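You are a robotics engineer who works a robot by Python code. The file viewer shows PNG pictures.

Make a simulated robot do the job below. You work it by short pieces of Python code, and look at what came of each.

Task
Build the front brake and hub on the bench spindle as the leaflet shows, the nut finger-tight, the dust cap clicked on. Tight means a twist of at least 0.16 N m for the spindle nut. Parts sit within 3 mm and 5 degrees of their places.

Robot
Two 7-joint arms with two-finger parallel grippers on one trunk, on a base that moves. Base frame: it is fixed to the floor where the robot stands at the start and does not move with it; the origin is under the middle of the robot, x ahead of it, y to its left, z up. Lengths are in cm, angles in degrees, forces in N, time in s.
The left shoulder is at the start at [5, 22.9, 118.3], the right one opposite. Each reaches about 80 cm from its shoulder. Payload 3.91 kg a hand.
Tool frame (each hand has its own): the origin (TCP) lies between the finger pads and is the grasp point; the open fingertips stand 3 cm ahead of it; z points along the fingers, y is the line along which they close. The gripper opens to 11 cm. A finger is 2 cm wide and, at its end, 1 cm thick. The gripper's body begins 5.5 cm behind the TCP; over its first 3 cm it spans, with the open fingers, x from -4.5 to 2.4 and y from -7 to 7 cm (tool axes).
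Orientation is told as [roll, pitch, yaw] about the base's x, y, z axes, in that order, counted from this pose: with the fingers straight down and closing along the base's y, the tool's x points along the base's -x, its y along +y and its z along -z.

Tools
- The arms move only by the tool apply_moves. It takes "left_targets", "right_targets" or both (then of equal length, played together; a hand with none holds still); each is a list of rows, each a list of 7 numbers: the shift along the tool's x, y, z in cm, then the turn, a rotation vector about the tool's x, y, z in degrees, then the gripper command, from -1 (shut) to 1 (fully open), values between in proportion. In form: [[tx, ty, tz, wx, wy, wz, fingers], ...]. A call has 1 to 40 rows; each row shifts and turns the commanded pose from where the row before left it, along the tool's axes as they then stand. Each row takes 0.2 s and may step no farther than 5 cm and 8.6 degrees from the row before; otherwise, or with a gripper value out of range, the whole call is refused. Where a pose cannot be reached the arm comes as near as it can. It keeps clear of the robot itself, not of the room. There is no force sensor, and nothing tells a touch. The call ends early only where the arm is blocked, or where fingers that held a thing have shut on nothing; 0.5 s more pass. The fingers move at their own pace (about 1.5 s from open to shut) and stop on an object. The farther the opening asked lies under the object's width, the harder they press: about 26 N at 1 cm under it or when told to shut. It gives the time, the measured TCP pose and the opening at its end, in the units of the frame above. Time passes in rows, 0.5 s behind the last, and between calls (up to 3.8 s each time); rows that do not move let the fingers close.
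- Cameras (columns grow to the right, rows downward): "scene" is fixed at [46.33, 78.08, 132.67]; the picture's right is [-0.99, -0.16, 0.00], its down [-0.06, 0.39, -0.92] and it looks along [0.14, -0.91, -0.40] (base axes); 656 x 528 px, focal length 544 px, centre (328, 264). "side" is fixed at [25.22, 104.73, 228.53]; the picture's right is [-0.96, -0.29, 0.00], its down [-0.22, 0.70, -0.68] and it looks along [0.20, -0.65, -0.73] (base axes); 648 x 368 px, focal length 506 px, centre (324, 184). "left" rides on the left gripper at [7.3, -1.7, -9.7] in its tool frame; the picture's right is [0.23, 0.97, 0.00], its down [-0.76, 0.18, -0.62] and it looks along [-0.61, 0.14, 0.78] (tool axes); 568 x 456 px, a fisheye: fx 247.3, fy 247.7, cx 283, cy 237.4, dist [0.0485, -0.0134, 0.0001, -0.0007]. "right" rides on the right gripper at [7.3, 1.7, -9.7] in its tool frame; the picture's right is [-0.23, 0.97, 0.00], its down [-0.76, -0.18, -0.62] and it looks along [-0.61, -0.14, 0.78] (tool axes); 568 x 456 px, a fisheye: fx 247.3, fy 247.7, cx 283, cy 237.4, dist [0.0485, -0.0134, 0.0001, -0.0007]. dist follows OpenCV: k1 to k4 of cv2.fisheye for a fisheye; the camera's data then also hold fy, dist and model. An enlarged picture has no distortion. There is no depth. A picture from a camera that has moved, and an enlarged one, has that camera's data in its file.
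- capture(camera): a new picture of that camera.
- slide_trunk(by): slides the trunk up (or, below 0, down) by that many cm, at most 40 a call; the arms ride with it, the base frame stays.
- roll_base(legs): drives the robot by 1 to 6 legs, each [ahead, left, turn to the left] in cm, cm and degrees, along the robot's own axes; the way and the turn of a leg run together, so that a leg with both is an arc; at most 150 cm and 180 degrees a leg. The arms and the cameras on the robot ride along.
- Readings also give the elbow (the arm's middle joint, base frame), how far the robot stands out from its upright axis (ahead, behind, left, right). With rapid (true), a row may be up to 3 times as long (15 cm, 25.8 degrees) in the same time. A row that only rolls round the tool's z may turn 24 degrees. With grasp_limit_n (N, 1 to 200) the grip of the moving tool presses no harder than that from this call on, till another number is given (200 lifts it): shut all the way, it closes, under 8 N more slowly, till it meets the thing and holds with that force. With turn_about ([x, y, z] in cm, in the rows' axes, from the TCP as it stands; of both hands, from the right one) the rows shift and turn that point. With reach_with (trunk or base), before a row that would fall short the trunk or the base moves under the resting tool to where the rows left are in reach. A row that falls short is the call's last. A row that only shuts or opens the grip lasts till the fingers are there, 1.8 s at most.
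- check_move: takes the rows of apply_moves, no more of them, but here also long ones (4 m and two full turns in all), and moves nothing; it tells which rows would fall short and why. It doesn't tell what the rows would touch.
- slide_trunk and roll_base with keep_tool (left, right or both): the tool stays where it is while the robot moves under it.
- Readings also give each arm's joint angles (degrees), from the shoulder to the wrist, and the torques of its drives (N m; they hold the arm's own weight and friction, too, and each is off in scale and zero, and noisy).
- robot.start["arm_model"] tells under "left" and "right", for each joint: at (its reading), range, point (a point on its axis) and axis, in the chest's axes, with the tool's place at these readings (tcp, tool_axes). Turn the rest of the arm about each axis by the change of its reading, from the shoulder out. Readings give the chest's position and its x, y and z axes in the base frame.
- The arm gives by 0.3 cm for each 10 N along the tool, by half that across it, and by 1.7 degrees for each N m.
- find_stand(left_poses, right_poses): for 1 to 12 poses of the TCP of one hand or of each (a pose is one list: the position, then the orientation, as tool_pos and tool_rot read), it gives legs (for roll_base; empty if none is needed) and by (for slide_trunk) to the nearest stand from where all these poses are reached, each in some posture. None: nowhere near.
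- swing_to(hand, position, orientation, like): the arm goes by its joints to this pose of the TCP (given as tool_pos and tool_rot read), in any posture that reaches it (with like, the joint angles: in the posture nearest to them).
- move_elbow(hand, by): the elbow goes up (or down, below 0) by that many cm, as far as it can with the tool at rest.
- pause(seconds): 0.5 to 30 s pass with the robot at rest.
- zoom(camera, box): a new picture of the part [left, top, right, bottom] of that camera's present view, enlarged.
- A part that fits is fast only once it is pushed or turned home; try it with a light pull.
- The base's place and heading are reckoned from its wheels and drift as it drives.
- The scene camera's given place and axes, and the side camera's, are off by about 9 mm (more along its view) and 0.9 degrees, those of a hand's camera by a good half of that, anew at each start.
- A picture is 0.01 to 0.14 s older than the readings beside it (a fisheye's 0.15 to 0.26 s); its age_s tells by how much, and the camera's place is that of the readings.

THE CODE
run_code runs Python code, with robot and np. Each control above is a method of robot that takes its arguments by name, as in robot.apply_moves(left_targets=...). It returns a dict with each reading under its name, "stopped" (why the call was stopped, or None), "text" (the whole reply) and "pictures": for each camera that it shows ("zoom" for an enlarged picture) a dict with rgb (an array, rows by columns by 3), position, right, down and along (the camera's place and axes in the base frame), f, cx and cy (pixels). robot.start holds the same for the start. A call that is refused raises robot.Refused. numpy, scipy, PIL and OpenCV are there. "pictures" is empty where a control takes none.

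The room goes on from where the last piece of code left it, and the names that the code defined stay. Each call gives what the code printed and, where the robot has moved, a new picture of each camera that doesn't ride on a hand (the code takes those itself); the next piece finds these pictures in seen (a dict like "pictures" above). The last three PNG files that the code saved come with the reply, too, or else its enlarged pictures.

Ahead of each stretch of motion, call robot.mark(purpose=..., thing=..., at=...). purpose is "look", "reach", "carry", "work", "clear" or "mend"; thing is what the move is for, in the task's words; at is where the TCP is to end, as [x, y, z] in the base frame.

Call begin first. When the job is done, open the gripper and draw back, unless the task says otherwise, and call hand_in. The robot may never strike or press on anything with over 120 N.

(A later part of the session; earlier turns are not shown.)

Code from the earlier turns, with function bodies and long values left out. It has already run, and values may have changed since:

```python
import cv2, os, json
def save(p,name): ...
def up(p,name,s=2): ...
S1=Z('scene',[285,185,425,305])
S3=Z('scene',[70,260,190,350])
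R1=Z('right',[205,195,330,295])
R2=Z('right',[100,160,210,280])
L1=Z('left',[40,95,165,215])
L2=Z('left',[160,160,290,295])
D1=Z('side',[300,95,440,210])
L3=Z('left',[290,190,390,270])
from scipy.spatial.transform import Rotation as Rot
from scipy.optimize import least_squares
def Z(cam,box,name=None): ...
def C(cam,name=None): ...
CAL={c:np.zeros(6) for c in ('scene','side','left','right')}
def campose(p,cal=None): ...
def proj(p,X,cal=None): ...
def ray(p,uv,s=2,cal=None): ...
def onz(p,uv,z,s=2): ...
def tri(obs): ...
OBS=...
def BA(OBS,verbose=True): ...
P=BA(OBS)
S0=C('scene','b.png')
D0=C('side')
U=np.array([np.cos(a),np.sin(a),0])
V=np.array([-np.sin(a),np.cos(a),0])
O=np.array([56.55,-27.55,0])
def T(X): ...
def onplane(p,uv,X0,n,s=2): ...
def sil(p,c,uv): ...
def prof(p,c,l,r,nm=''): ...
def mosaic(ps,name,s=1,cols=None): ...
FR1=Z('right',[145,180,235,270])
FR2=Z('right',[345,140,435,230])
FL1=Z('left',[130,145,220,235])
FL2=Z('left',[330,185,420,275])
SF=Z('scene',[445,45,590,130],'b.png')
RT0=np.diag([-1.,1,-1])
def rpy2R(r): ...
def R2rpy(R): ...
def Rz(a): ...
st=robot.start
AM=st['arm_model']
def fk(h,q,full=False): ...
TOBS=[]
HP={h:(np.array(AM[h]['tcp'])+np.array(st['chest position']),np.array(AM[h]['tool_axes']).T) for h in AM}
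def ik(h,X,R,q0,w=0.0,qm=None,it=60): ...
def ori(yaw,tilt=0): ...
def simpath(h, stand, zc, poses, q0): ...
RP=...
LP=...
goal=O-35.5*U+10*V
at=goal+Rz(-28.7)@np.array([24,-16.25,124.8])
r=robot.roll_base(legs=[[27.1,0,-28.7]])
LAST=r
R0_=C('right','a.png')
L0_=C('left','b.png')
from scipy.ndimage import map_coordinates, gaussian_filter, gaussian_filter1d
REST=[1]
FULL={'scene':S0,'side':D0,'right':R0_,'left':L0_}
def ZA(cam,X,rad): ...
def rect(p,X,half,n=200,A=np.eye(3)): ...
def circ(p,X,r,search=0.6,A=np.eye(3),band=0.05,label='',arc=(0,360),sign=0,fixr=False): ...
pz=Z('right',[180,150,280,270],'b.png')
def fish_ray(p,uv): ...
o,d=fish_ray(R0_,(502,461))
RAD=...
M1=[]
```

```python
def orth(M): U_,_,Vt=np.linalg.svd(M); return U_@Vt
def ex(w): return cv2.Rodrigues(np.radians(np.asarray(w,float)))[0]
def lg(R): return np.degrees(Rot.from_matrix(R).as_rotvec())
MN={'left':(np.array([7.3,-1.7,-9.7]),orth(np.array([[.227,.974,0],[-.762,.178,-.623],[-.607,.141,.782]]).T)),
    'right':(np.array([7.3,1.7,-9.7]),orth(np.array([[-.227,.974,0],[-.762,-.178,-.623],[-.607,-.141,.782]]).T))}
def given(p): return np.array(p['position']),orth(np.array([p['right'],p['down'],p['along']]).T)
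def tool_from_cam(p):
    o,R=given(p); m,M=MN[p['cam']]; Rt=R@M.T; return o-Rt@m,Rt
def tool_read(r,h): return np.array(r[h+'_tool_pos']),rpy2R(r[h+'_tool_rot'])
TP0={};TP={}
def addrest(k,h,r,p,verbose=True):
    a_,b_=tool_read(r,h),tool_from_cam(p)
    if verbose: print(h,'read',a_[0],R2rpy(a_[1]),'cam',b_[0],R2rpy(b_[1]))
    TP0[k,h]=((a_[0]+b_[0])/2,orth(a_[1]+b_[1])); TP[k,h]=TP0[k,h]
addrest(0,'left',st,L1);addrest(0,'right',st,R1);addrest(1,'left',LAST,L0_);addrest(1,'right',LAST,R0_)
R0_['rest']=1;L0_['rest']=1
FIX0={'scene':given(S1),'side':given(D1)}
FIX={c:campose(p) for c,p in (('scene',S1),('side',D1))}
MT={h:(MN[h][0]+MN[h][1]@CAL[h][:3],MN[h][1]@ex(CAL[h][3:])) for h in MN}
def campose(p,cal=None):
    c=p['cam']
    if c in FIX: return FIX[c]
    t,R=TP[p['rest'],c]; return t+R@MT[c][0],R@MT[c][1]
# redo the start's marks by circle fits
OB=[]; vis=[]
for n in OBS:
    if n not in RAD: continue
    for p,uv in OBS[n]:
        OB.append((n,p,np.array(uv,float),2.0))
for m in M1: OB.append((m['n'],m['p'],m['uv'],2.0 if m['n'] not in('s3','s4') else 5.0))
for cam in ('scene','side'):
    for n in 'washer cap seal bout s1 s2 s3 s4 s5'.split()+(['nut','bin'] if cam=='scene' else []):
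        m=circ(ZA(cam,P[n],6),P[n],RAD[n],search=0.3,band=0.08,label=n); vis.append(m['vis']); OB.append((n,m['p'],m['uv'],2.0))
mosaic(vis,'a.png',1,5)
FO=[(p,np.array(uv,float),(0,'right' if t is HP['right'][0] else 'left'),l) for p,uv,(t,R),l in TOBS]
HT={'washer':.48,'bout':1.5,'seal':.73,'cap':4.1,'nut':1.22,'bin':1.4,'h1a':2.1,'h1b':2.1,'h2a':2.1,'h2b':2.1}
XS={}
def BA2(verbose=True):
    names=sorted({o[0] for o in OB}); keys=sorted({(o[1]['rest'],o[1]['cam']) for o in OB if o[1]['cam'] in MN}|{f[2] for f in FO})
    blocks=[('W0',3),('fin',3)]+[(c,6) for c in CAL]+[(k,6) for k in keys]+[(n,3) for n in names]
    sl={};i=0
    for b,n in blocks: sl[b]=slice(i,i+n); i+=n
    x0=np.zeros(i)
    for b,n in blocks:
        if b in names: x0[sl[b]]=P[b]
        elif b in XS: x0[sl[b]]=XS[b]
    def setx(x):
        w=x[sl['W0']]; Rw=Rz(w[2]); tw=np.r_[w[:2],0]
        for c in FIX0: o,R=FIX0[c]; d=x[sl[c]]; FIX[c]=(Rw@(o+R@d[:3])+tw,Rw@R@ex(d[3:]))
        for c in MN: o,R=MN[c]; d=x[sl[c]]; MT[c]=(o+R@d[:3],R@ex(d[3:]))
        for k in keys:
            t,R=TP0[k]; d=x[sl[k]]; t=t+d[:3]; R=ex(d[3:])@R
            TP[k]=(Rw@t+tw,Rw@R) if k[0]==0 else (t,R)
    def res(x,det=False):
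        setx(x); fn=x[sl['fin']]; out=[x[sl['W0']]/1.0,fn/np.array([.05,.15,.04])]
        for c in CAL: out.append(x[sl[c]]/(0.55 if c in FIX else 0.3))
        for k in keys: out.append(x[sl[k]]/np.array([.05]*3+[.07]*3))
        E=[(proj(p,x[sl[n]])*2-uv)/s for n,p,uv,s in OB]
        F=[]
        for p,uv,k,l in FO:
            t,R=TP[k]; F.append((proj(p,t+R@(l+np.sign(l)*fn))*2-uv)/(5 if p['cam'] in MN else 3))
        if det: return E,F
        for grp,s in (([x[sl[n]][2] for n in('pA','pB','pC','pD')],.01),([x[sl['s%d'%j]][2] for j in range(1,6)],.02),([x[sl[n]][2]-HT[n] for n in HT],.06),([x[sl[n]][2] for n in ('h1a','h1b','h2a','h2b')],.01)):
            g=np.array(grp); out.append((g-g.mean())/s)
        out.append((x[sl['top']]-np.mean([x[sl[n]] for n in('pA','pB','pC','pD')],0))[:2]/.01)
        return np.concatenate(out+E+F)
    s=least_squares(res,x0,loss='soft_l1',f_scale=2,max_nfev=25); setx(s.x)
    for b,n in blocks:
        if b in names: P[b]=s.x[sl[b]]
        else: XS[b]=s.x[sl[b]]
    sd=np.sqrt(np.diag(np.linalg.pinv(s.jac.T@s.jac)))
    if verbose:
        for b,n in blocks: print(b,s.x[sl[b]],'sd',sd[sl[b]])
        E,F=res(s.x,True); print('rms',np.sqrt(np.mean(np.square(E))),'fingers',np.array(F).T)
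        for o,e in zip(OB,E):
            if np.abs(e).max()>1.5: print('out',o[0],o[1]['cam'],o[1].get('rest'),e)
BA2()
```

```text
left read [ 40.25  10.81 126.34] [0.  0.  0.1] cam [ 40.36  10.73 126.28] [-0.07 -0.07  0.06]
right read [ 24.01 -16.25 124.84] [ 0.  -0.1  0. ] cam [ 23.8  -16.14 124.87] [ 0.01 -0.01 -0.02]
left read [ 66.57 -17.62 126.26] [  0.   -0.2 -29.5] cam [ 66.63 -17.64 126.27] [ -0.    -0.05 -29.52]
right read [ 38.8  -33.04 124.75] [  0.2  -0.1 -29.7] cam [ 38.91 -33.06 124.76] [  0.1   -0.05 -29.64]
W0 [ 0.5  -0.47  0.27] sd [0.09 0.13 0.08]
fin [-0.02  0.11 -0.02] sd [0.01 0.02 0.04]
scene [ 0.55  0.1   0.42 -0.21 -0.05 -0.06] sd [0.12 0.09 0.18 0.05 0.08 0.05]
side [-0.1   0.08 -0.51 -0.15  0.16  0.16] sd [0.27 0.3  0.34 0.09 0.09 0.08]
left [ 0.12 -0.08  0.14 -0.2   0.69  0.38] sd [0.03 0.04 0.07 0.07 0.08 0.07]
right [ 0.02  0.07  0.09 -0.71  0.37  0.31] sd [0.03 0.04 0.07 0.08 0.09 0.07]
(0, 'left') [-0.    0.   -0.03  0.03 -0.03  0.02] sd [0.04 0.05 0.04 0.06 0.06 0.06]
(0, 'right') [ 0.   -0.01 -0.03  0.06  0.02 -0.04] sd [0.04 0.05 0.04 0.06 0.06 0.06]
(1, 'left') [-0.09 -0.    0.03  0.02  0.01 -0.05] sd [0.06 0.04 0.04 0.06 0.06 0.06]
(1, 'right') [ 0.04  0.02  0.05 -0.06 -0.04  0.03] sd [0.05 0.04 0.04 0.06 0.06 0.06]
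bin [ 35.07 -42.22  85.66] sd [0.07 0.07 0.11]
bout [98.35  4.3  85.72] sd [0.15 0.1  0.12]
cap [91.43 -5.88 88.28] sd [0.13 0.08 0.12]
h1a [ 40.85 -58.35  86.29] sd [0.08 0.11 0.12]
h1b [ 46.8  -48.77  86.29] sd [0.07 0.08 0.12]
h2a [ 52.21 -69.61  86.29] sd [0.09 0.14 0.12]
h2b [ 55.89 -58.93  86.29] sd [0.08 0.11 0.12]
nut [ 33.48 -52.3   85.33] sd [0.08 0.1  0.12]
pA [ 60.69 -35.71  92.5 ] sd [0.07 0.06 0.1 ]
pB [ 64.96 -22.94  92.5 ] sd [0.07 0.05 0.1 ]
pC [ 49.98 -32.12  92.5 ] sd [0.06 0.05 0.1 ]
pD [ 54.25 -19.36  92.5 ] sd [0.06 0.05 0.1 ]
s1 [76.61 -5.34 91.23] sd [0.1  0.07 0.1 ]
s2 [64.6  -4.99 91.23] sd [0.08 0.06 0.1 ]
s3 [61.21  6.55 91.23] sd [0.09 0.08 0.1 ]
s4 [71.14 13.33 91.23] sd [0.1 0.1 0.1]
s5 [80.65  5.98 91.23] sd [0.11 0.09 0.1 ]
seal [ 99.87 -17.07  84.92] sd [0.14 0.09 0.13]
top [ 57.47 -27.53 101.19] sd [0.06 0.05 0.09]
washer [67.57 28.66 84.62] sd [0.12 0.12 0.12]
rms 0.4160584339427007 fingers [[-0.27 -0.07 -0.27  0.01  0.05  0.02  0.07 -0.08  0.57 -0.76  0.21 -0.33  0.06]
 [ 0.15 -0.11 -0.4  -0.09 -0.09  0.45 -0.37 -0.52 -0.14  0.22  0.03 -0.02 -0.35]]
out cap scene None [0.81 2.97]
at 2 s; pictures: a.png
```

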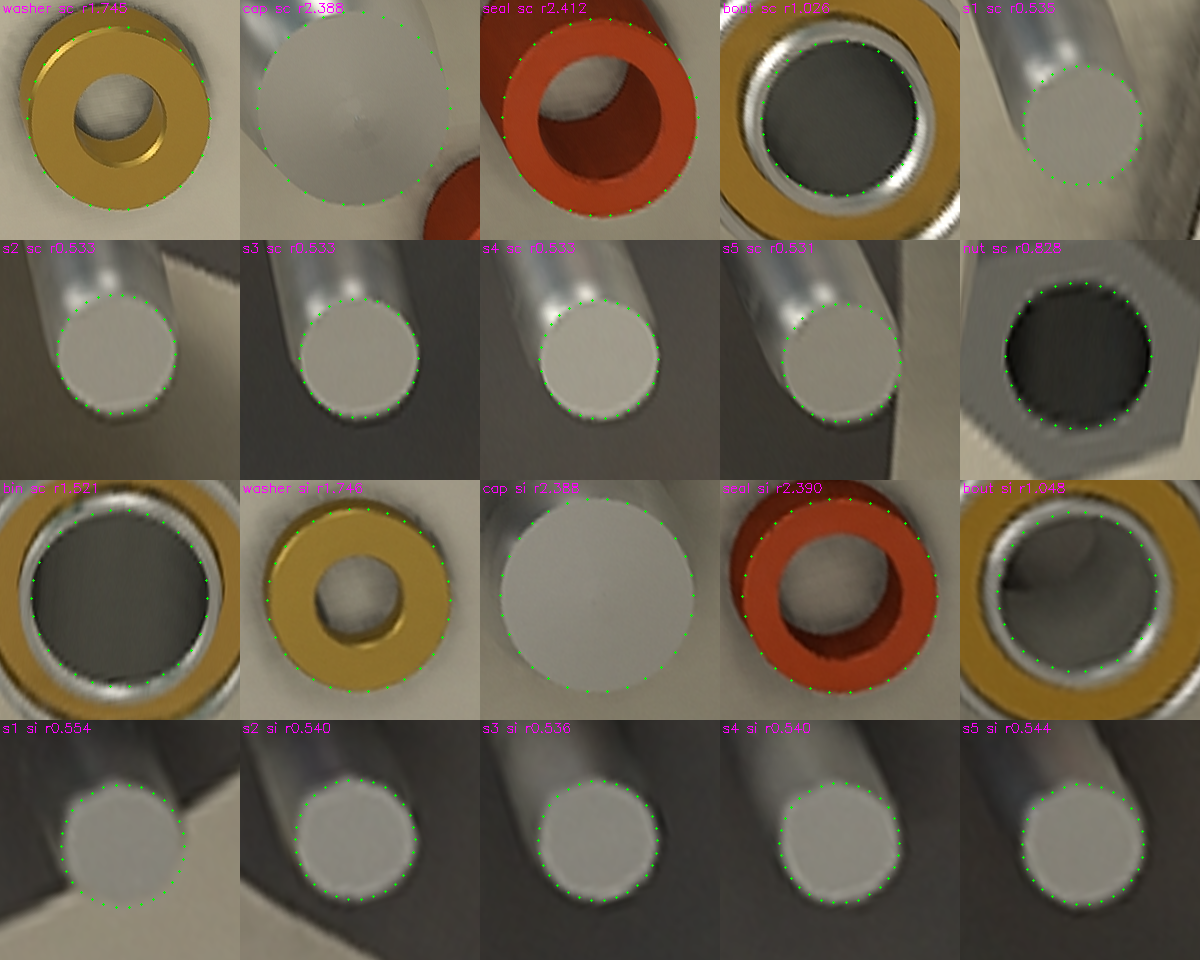

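```python
OB=[o for o in OB if not(o[0]=='cap' and o[1] in (S3,) )] if False else [o for o in OB if not(o[0]=='cap' and (o[1] is S3 or o[1] is L2))]
def setbench():
    global O,U,V,BY,ZT
    O=np.mean([P[n] for n in('pA','pB','pC','pD')],0)*[1,1,0]
    V=P['pB']+P['pD']-P['pA']-P['pC']; V[2]=0; V/=np.linalg.norm(V); U=np.array([V[1],-V[0],0]); BY=np.degrees(np.arctan2(U[1],U[0]))
    ZT=np.mean([P[n][2]-HT[n] for n in HT])
setbench(); print(O,BY,ZT,[T(P[n]) for n in('pA','pB','pC','pD')])
def B(u,v,z): return O+u*U+v*V+np.array([0,0,z])
EZ=np.array([0,0,1.])
def shoe(a,b):
    t=(b-a)*[1,1,0]; L=np.linalg.norm(t); t/=L; n=np.array([t[1],-t[0],0]); c=(a+b)/2-n*abs(T(P['pA'])[1]); return c,n,L
for k in '12':
    c,n,L=shoe(P['h%sa'%k],P['h%sb'%k]); print(k,T(c),np.degrees(np.arctan2(n[1],n[0]))-BY,L)
c,n,L=shoe(P['h1a'],P['h1b'])
for nm,uv,z in [('out',(540,577),4),('in',(540,552),4),('out',(949,282),4),('out',(148,432),4),('in',(156,403),4),('in',(922,260),4),('web',(530,408),2.1),('web',(798,198),2.1),('web',(258,302),2.1),('webo',(540,513),2.1)]:
    d=(onz(pz,uv,ZT+z)-c)[:2]; print(nm,round(np.linalg.norm(d),2),round(np.degrees(np.arctan2(np.cross(n[:2],d),n[:2]@d)),1))
CUR={h:dict(p=TP[1,h][0].copy(),R=TP[1,h][1].copy(),yaw=R2rpy(TP[1,h][1])[2],tilt=0.,g=11.) for h in MN}
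def G(w): return float(np.clip(w/5.5-1,-1,1))
def plan(h,wps,v=4.5,w=8.0,blend=6.0,n=None,vend=None):
    # wps: (pos, yaw(base), tilt, opening); rounded corners, eased ends
    c=CUR[h]; K=[np.r_[c['p'],c['yaw'],c['tilt'],c['g']]]
    for x in wps:
        x=list(x)+[None]*(4-len(x)); K.append(np.r_[x[0],[K[-1][3+i] if x[1+i] is None else x[1+i] for i in range(3)]])
    K=np.array(K); pts=[K[0]]
    for i in range(1,len(K)-1):
        l0=np.linalg.norm(K[i,:3]-K[i-1,:3]); l1=np.linalg.norm(K[i,:3]-K[i+1,:3])
        a_=K[i]+(K[i-1]-K[i])*min(.5,blend/max(l0,1e-6)); b_=K[i]+(K[i+1]-K[i])*min(.5,blend/max(l1,1e-6))
        pts+=[(1-s)**2*a_+2*s*(1-s)*K[i]+s*s*b_ for s in np.linspace(0,1,20)]
    pts=np.array(pts+[K[-1]]); d=np.diff(pts,axis=0)
    cost=np.r_[0,np.cumsum(np.maximum(np.linalg.norm(d[:,:3],axis=1)/v,np.hypot(d[:,3],d[:,4])/w)+1e-9)]
    def prof_(m): s=np.minimum(1,np.minimum(np.arange(m)+.8,m-np.arange(m)-.2)/2.5); return s
    m=1
    while prof_(m).sum()<cost[-1]: m+=1
    if n: m=max(m,n)
    s=np.cumsum(prof_(m)); s/=s[-1]
    Q=np.stack([np.interp(s*cost[-1],cost,pts[:,j]) for j in range(6)],1)
    e0=lg(c['R']@ori(c['yaw'],c['tilt']).T); e1=c.get('lean',np.zeros(3))
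    return [dict(c,p=q[:3],R=ex(e0*(1-f)+e1*f)@ori(q[3],q[4]),yaw=q[3],tilt=q[4],g=q[5]) for q,f in zip(Q,s)]
def rows(h,path):
    c=CUR[h]; out=[]
    for q in path:
        out.append([float(x) for x in np.r_[c['R'].T@(q['p']-c['p']),lg(c['R'].T@q['R'])].round(4)]+[G(q['g'])]); c=q
    return out
def show(r,hs):
    print('t',r['time'],'stopped',r['stopped'],'chest',r['chest position'])
    for h in hs:
        t,R=tool_read(r,h); print(h,'bench',T(t),'d',t-CUR[h]['p'],'drot',lg(R@CUR[h]['R'].T),'grip',r[h+'_grip_width'],'\n  q',r[h+'_joint angles'],'tau',r[h+'_joint torques'],'elbow',T(r[h+'_elbow']))
def run(paths,quiet=False,**kw):
    global LAST
    n=max(len(p) for p in paths.values()); paths={h:p+[p[-1]]*(n-len(p)) for h,p in paths.items()}
    for i in range(0,n,40):
        r=robot.apply_moves(**{h+'_targets':rows(h,p[i:i+40]) for h,p in paths.items()},**kw); LAST=r; REST[0]+=1
        for h,p in paths.items(): CUR[h]=dict(p[i:i+40][-1])
        if r['stopped']: print(r['text']); show(r,paths); raise RuntimeError('stopped')
    if not quiet: show(r,paths)
    return r
def check(paths):
    n=max(len(p) for p in paths.values()); paths={h:p+[p[-1]]*(n-len(p)) for h,p in paths.items()}
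    k=(n+39)//40
    print(n,robot.check_move(**{h+'_targets':rows(h,p[::-1][::k][::-1]) for h,p in paths.items()})['text'])
RG=10.85
c,n,L=shoe(P['h2a'],P['h2b']); g2=(c+RG*n)*[1,1,0]; y2=np.degrees(np.arctan2(n[1],n[0]))-90
pR=plan('right',[(g2+EZ*101,y2,0,4),(g2+EZ*94,y2,0,4)])
pL=plan('left',[(B(18,32,114),BY+150,30,7.5)])
check({'right':pR,'left':pL})
```

```text
[ 57.47 -27.53   0.  ] -18.493314753823324 84.18586927453353 [array([ 5.65, -6.73, 92.5 ]), array([ 5.65,  6.73, 92.5 ]), array([-5.65, -6.73, 92.5 ]), array([-5.65,  6.73, 92.5 ])]
1 [-11.23 -27.46  86.29] -13.35893758362009 11.277522531868506
2 [  1.68 -35.86  86.29] -0.4924935379260411 11.296040168264145
out 11.08 -10.5
in 10.35 -9.8
out 11.13 62.3
out 11.06 -62.0
in 10.27 -64.0
in 10.41 64.2
web 7.37 -10.3
web 7.41 63.4
web 7.47 -63.7
webo 10.37 -11.7
23 every row is in reach
at 2 s; pictures: scene, side
```

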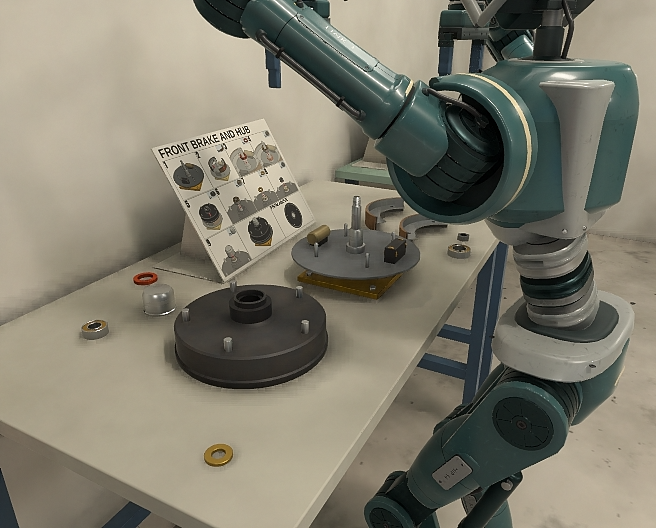

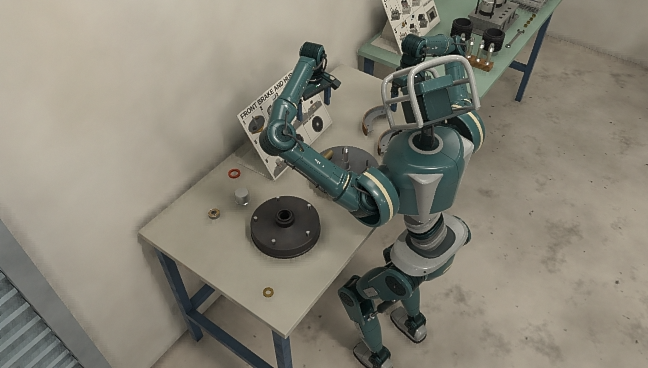

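```python
RG=10.70
c,n,L=shoe(P['h2a'],P['h2b']); g2=(c+RG*n)*[1,1,0]; y2=np.degrees(np.arctan2(n[1],n[0]))-90
pL=plan('left',[(B(18,32,114),BY+150,30,7.5)])
pR=plan('right',[(g2+EZ*101,y2,0,4),(g2+EZ*93.5,y2,0,4)],n=len(pL))
robot.mark(purpose='reach',thing='brake shoe',at=(g2+EZ*89.6).tolist())
r=run({'right':pR,'left':pL})
def look(h,name=None):
    p=C(h,name); p['rest']=REST[0]; FULL[h]=p; addrest(REST[0],h,LAST,p,False)
    t,R=tool_from_cam(p); print(h,'cam-derived d',t-CUR[h]['p'],lg(R@CUR[h]['R'].T)); return p
look('right','a.png');look('left','b.png')
```

```text
t 7.4 stopped None chest [26.23, -7.06, 118.55]
right bench [ 12.28 -35.95  93.32] d [-0.1   0.04 -0.18] drot [0.06 0.19 0.19] grip 3.93 
  q [87.5, 45.8, -97.9, 66.7, -87.7, 80.7, -80.1] tau [13.11, 1.77, 6.31, 1.23, -0.11, -0.19, 0.01] elbow [-17.54 -38.85 117.37]
left bench [ 18.05  31.98 114.05] d [ 0.04 -0.03  0.05] drot [-0.06  0.06  0.04] grip 7.4 
  q [137.4, 69.2, -124.4, 108.2, -80.6, 66.6, 17.6] tau [10.12, -7.44, 6.36, -1.97, -0.16, -0.65, 0.05] elbow [-12.14  56.87 126.95]
right cam-derived d [-0.1   0.16 -0.13] [0.16 0.17 0.17]
left cam-derived d [0.13 0.06 0.1 ] [-0.21  0.16  0.01]
at 7 s; pictures: scene, side, a.png, b.png
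```

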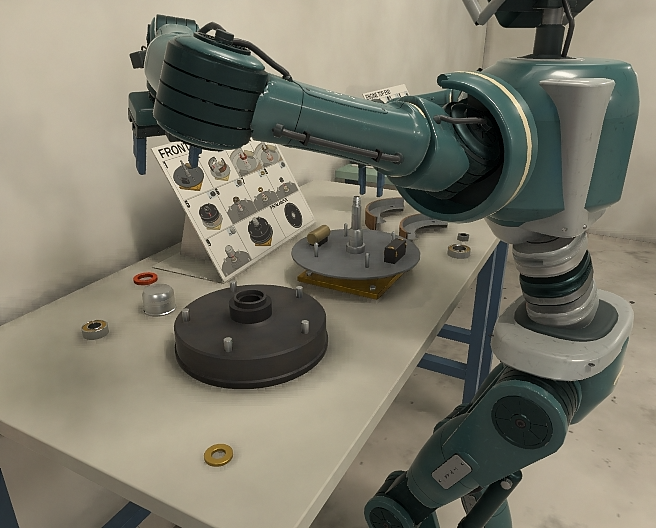

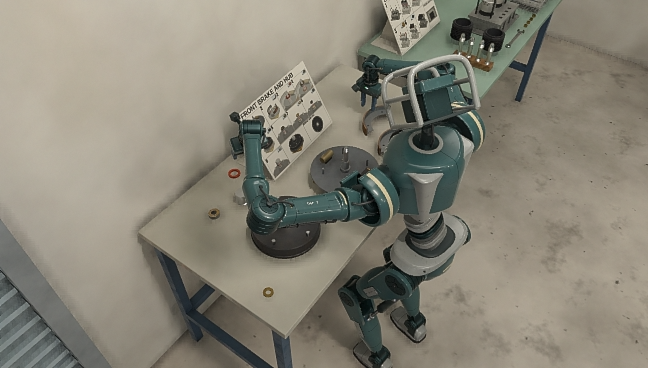

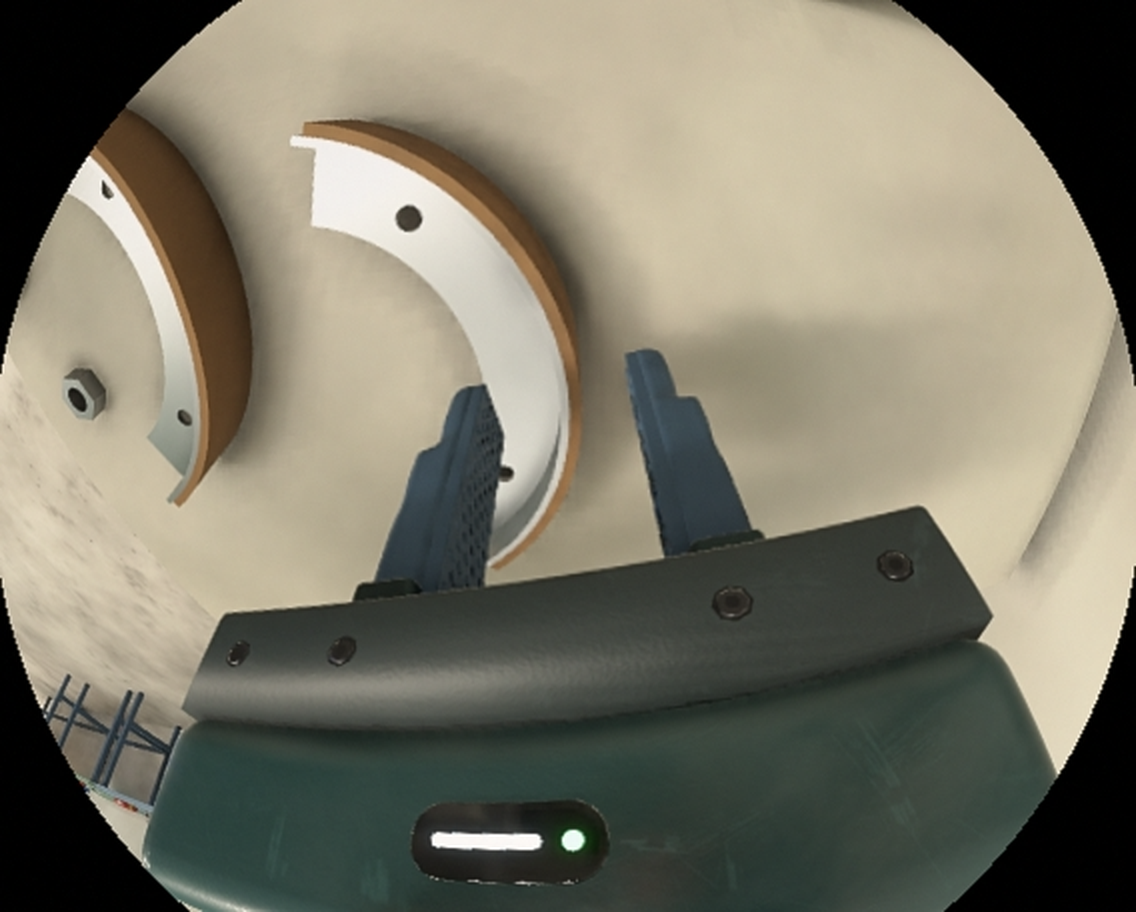

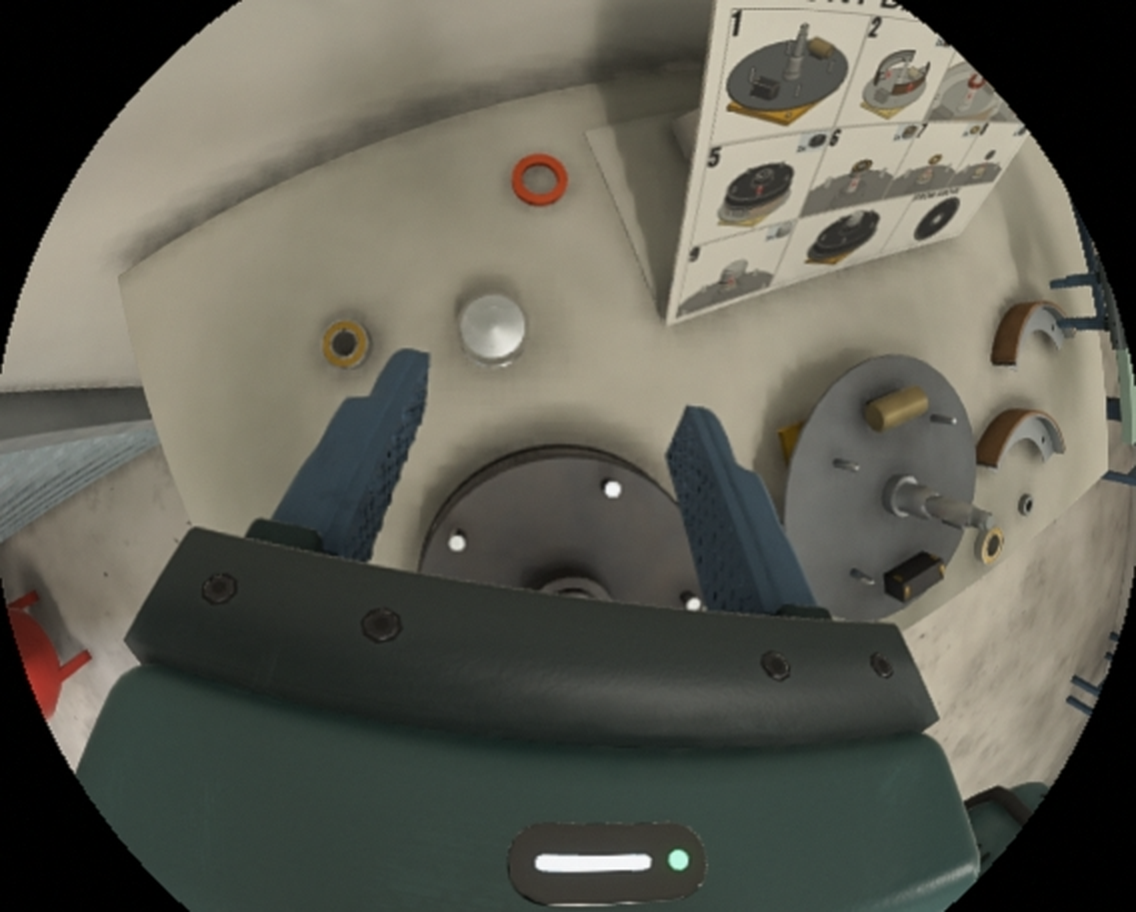

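```python
RAD.update({k:.19 for k in('pA','pB','pC','pD')}); RAD.update({k:.47 for k in('h1a','h1b','h2a','h2b')}); RAD['cap']=2.39; RAD['nut']=.825
def meas(cam,ns,search=0.4,add=True):
    out=[]
    for n in ns.split():
        try: m=circ(ZA(cam,P[n],RAD[n]+1.5),P[n],RAD[n],search=search,label=n)
        except Exception as e: print(n,'fail',e); continue
        m['n']=n; out.append(m); print(cam,n,m['X']-P[n],round(m['r'],3))
        if add: OB.append((n,m['p'],m['uv'],3.0))
    return out
ms=meas('right','h2b h2a h1a nut')+meas('left','seal bout s1 s5 pB pA pD')
mosaic([m['vis'] for m in ms],'a.png',1,6)
BA2(); setbench(); print(ZT)
for h in MN: print(h,TP[REST[0],h][0]-CUR[h]['p'],lg(TP[REST[0],h][1]@CUR[h]['R'].T))
Z('left',[335,0,515,165],'b.png')
```

```text
right h2b [-0.01  0.14  0.  ] 0.468
right h2a [0.01 0.22 0.  ] 0.467
right h1a [0.1  0.14 0.  ] 0.467
right nut [0.14 0.1  0.  ] 0.823
left seal [0.11 0.27 0.  ] 2.401
left bout [0.05 0.32 0.  ] 1.053
left s1 [-0.    0.24  0.  ] 0.533
left s5 [-0.03  0.27  0.  ] 0.532
left pB [0.05 0.22 0.  ] 0.19
left pA [0.1  0.26 0.  ] 0.193
left pD [0.09 0.22 0.  ] 0.192
W0 [ 0.41 -0.44  0.31] sd [0.07 0.1  0.07]
fin [-0.02  0.12  0.  ] sd [0.01 0.02 0.04]
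scene [ 0.55  0.09  0.26 -0.25 -0.08 -0.07] sd [0.11 0.08 0.1  0.04 0.07 0.05]
side [ 0.01 -0.06 -0.76 -0.21  0.11  0.16] sd [0.26 0.29 0.22 0.09 0.08 0.08]
left [ 0.09 -0.1   0.13 -0.22  0.78  0.41] sd [0.02 0.03 0.06 0.06 0.06 0.06]
right [ 0.    0.08  0.08 -0.66  0.44  0.28] sd [0.02 0.04 0.06 0.07 0.07 0.06]
(0, 'left') [ 0.    0.01 -0.    0.01 -0.06  0.03] sd [0.04 0.05 0.03 0.05 0.06 0.06]
(0, 'right') [ 0.01 -0.02 -0.02  0.08 -0.01 -0.05] sd [0.04 0.05 0.03 0.06 0.06 0.06]
(1, 'left') [-0.09  0.06  0.03  0.02  0.07 -0.04] sd [0.05 0.04 0.03 0.05 0.06 0.05]
(1, 'right') [ 0.04  0.04  0.03 -0.02 -0.01  0.02] sd [0.04 0.04 0.04 0.06 0.06 0.05]
(2, 'left') [ 0.   -0.05 -0.07 -0.02  0.04 -0.04] sd [0.04 0.05 0.04 0.06 0.06 0.05]
(2, 'right') [ 0.03 -0.04  0.03  0.    0.02  0.03] sd [0.04 0.05 0.04 0.07 0.07 0.06]
bin [ 35.04 -42.15  85.6 ] sd [0.05 0.05 0.07]
bout [98.35  4.49 85.66] sd [0.07 0.06 0.08]
cap [91.43 -5.72 88.2 ] sd [0.06 0.05 0.08]
h1a [ 40.84 -58.26  86.22] sd [0.05 0.05 0.08]
h1b [ 46.78 -48.68  86.22] sd [0.04 0.05 0.08]
h2a [ 52.22 -69.49  86.22] sd [0.05 0.06 0.08]
h2b [ 55.88 -58.82  86.22] sd [0.04 0.05 0.08]
nut [ 33.47 -52.23  85.26] sd [0.05 0.05 0.07]
pA [ 60.67 -35.61  92.44] sd [0.04 0.04 0.07]
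pB [ 64.93 -22.83  92.45] sd [0.04 0.04 0.07]
pC [ 49.95 -32.04  92.44] sd [0.04 0.04 0.07]
pD [ 54.21 -19.26  92.45] sd [0.04 0.04 0.07]
s1 [76.58 -5.19 91.18] sd [0.05 0.05 0.07]
s2 [64.56 -4.86 91.18] sd [0.05 0.05 0.07]
s3 [61.16  6.69 91.19] sd [0.05 0.06 0.07]
s4 [71.09 13.49 91.19] sd [0.06 0.06 0.07]
s5 [80.62  6.15 91.19] sd [0.05 0.05 0.07]
seal [ 99.92 -16.92  84.84] sd [0.06 0.06 0.09]
top [ 57.44 -27.44 101.15] sd [0.04 0.04 0.07]
washer [67.49 28.85 84.59] sd [0.07 0.07 0.08]
rms 0.3526662522484019 fingers [[-0.36 -0.21 -0.28 -0.07 -0.12 -0.18 -0.13 -0.31  0.49 -0.8  -0.05 -0.25 -0.03]
 [-0.05 -0.19 -0.29  0.05  0.23  0.82 -0.1  -0.27 -0.14  0.25  0.14 -0.13 -0.16]]
84.11854865109316
left [ 0.09 -0.04  0.01] [-0.16  0.15 -0.01]
right [-0.07  0.06 -0.12] [0.11 0.2  0.21]
at 7 s; pictures: a.png, b.png
```

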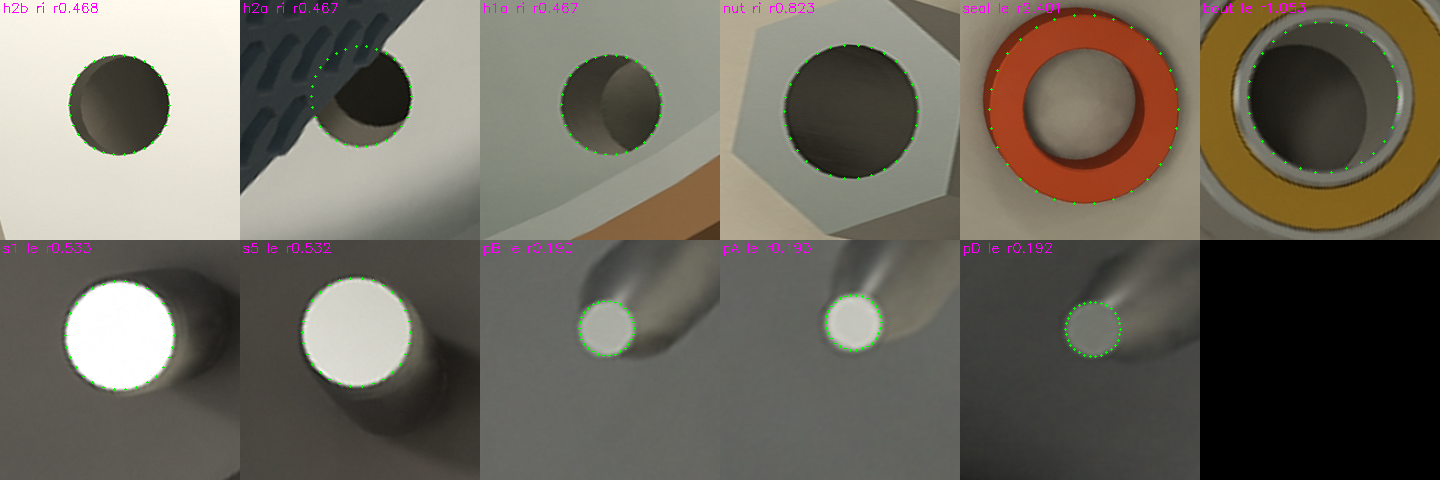

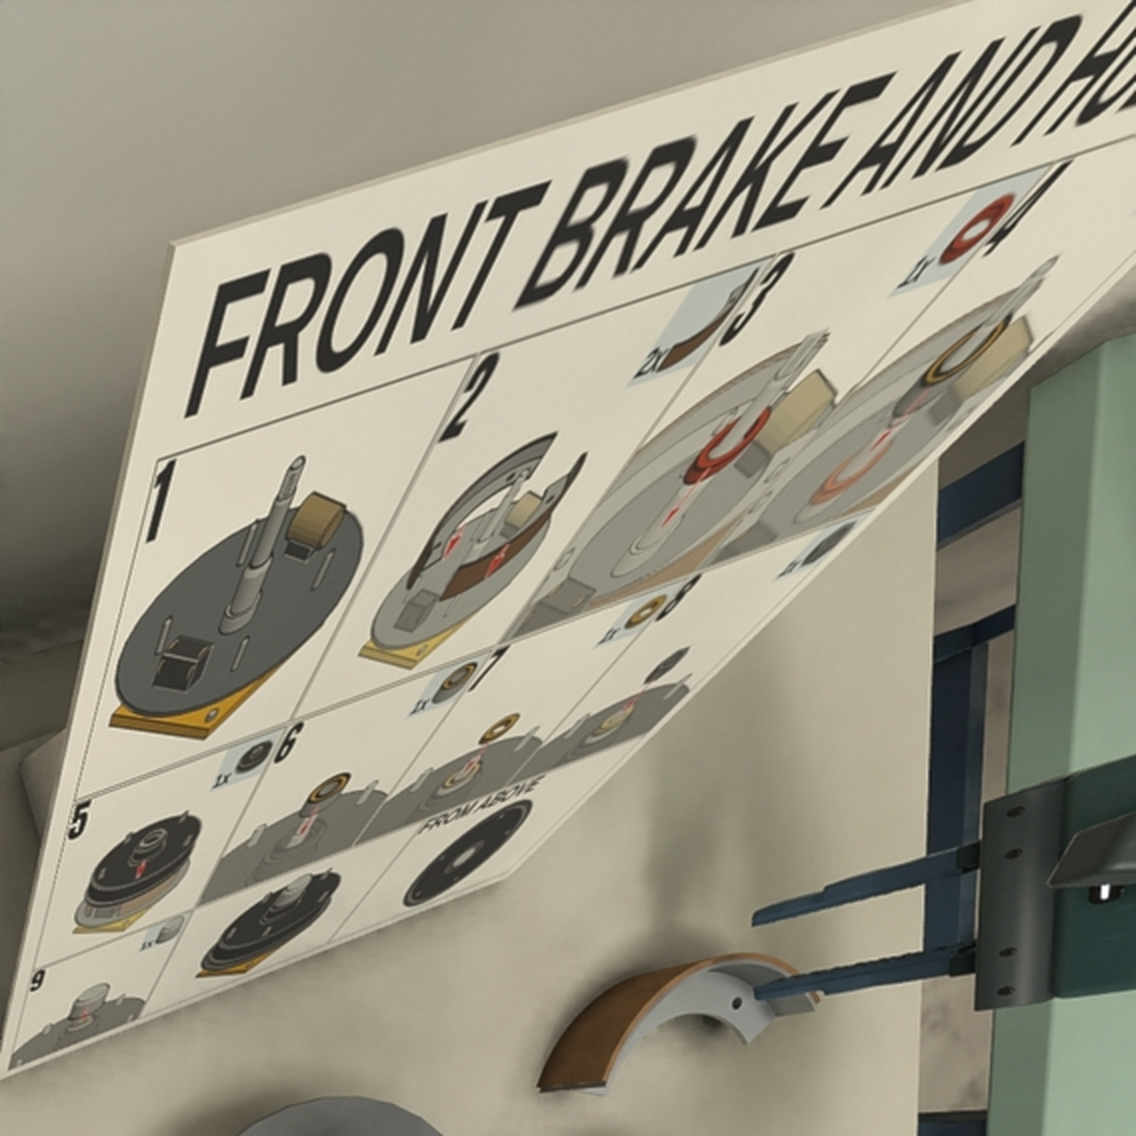

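```python
def anchor(h,k=None):
    t,R=TP[REST[0] if k is None else k,h]; CUR[h]['p']=t.copy(); CUR[h]['R']=R.copy()
def grip(path,g,h=None): return path+[dict(path[-1] if path else CUR[h],g=g)]
anchor('right');anchor('left'); LREST=REST[0]
c,n,L=shoe(P['h2a'],P['h2b']); g2=(c+RG*n)*[1,1,0]; y2=np.degrees(np.arctan2(n[1],n[0]))-90
zg=P['h2a'][2]+0.25+3
robot.mark(purpose='reach',thing='brake shoe',at=(g2+EZ*zg).tolist())
r=run({'right':grip(plan('right',[(g2+EZ*zg,y2,0,2.5)],v=2),0)})
look('right','a.png')
ms=meas('right','h2b h1a nut',add=False)
mosaic([m['vis'] for m in ms],'b.png',1,6)
Z('left',[470,130,560,220],'c.png')
```

```text
t 9.1 stopped None chest [26.24, -7.06, 118.55]
right bench [ 12.35 -36.04  89.61] d [-0.05 -0.09  0.14] drot [-0.13 -0.06 -0.18] grip 0.87 
  q [83.5, 44.7, -98.3, 64.6, -88.8, 76.3, -80.4] tau [13.8, 1.4, 6.2, 0.73, -0.15, -0.19, 0.02] elbow [-16.73 -38.32 115.58]
right cam-derived d [-0.06 -0.13  0.13] [-0.12 -0.07 -0.15]
right h2b [-0.04 -0.03  0.  ] 0.471
right h1a [-0.1  -0.03  0.  ] 0.471
right nut [-0.13 -0.02  0.  ] 0.829
at 9 s; pictures: scene, side, a.png, b.png, c.png
```

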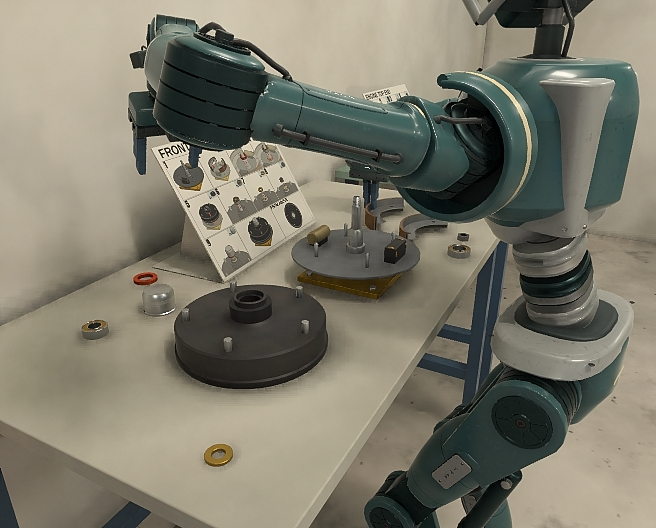

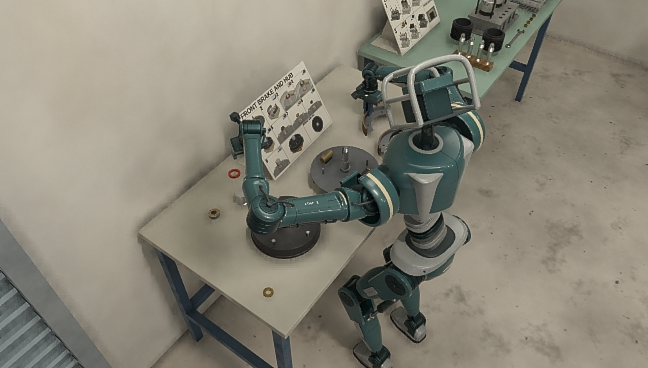

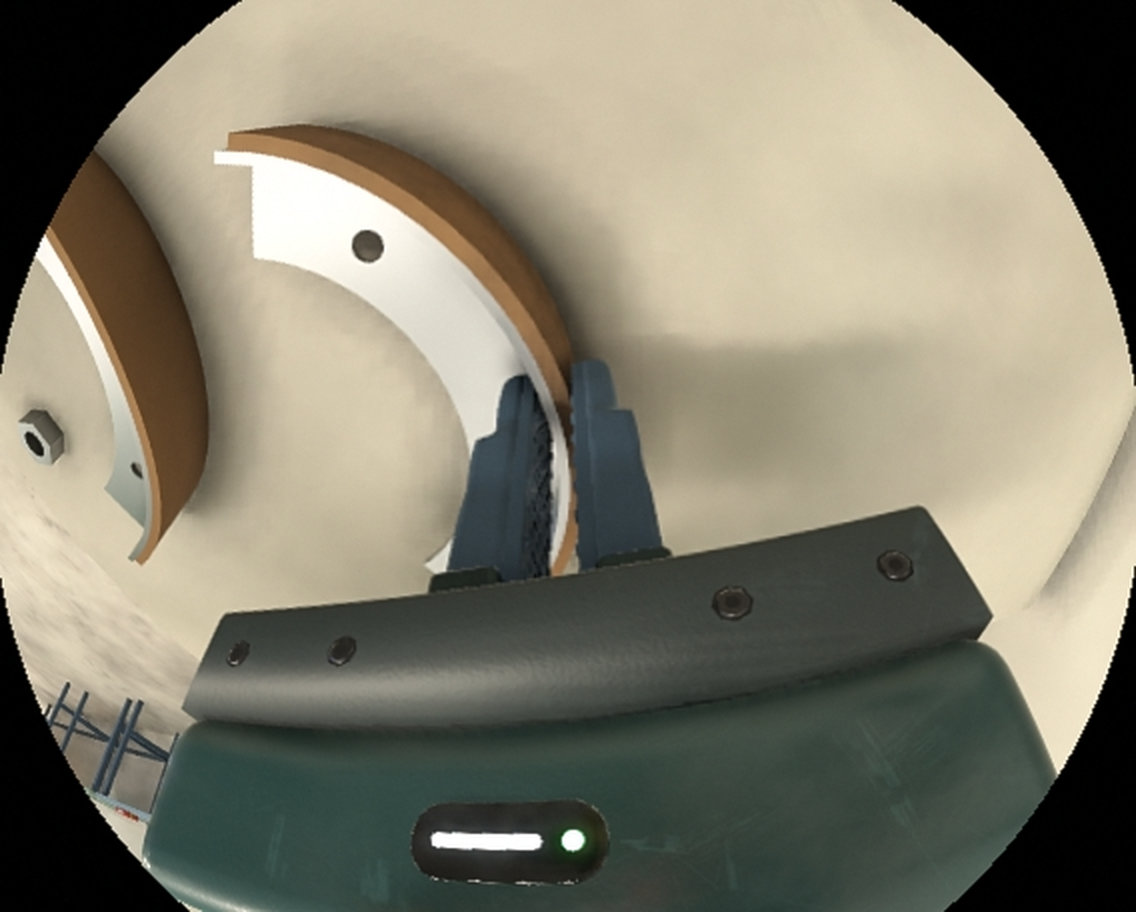

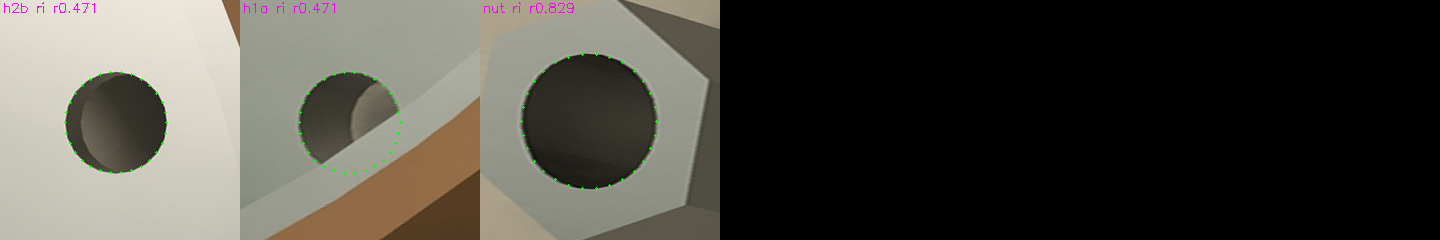

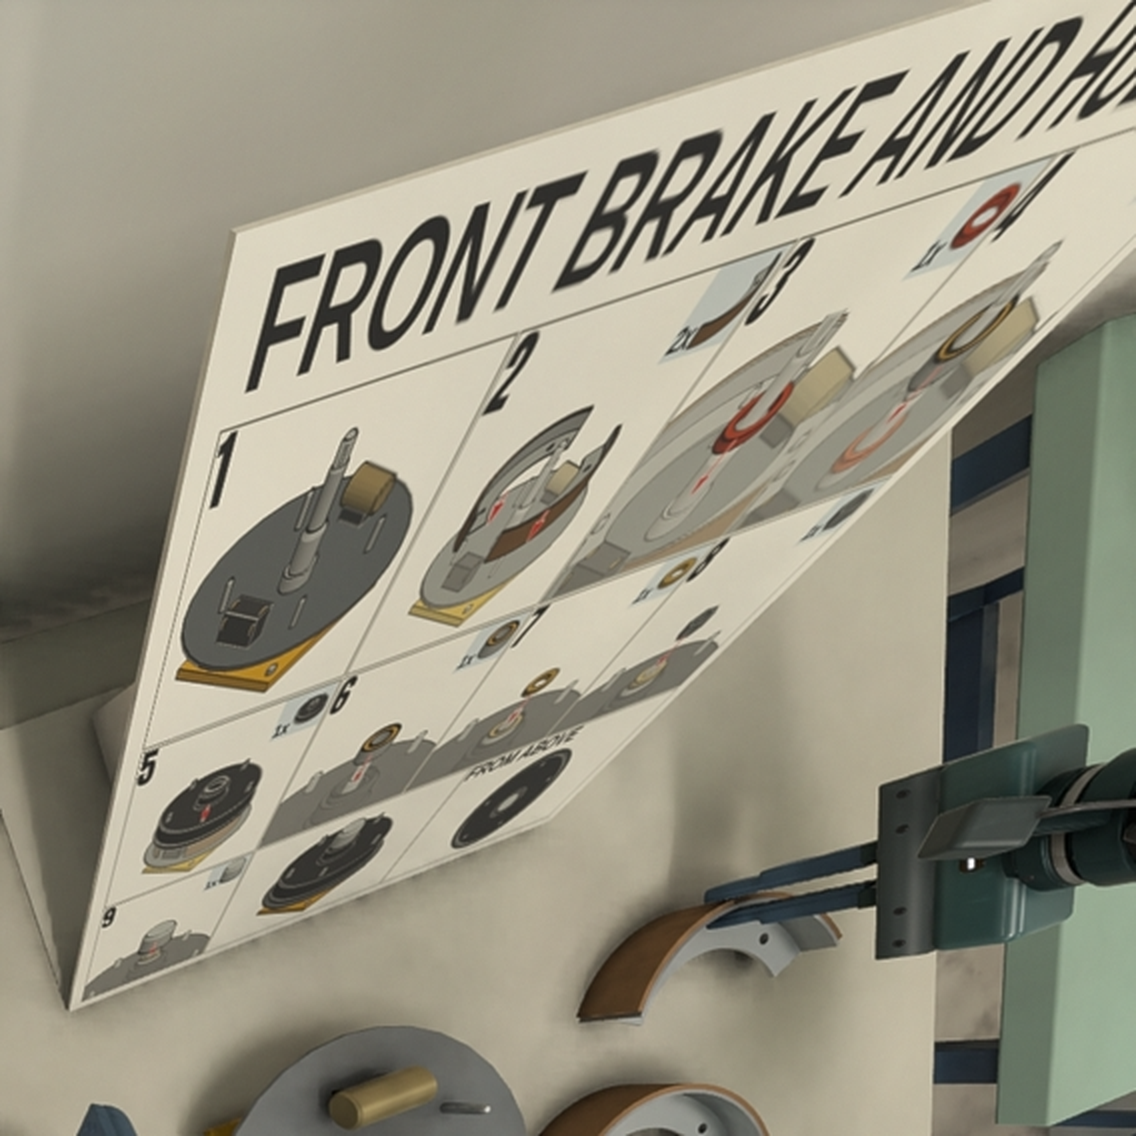

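```python
t,R=TP[REST[0],'right']; HIN=R.T@(ms[0]['X']-t); print('hole in tool',HIN)
tg=B(0,-RG,0)
robot.mark(purpose='carry',thing='brake shoe',at=(tg+EZ*94.9).tolist())
pR=plan('right',[(g2+EZ*98.5,y2,0,0),(B(1,-15,101),BY-180),(tg+EZ*100.5,BY-180),(tg+EZ*96.7,BY-180)],blend=4)
check({'right':pR})
r=run({'right':pR})
look('right','a.png')
t,R=TP[REST[0],'right']
p1=ZA('right',t+R@HIN,2.5); m=circ(p1,t+R@HIN,.47,search=.5); print('hole',T(m['X']),R.T@(m['X']-t),m['r'])
def ZL(X,rad):
    q=ZA('left',X,rad); q['rest']=LREST; return q
p2=ZL(B(0,-7,93),9); p3=ZA('scene',B(0,-7,93),11)
mosaic([p1,m['vis'],p2,p3],'b.png',1,2)
```

```text
hole in tool [ 5.72 -4.    3.37]
16 every row is in reach
t 12.9 stopped None chest [26.24, -6.98, 118.33]
right bench [  0.15 -10.66  96.82] d [ 0.15 -0.01  0.12] drot [-0.03 -0.09 -0.25] grip 0.86 
  q [93.9, 39.3, -99.4, 115.3, -90.3, 82.4, 64.7] tau [12.38, 1.41, 7.72, 1.46, 0.0, -0.15, -0.02] elbow [-14.5  -36.3  119.93]
right cam-derived d [ 0.25 -0.    0.01] [-0.04 -0.12 -0.23]
hole [ 5.93 -6.66 93.41] [ 5.72 -4.    3.37] 0.4696336224061445
at 13 s; pictures: scene, side, a.png, b.png
```

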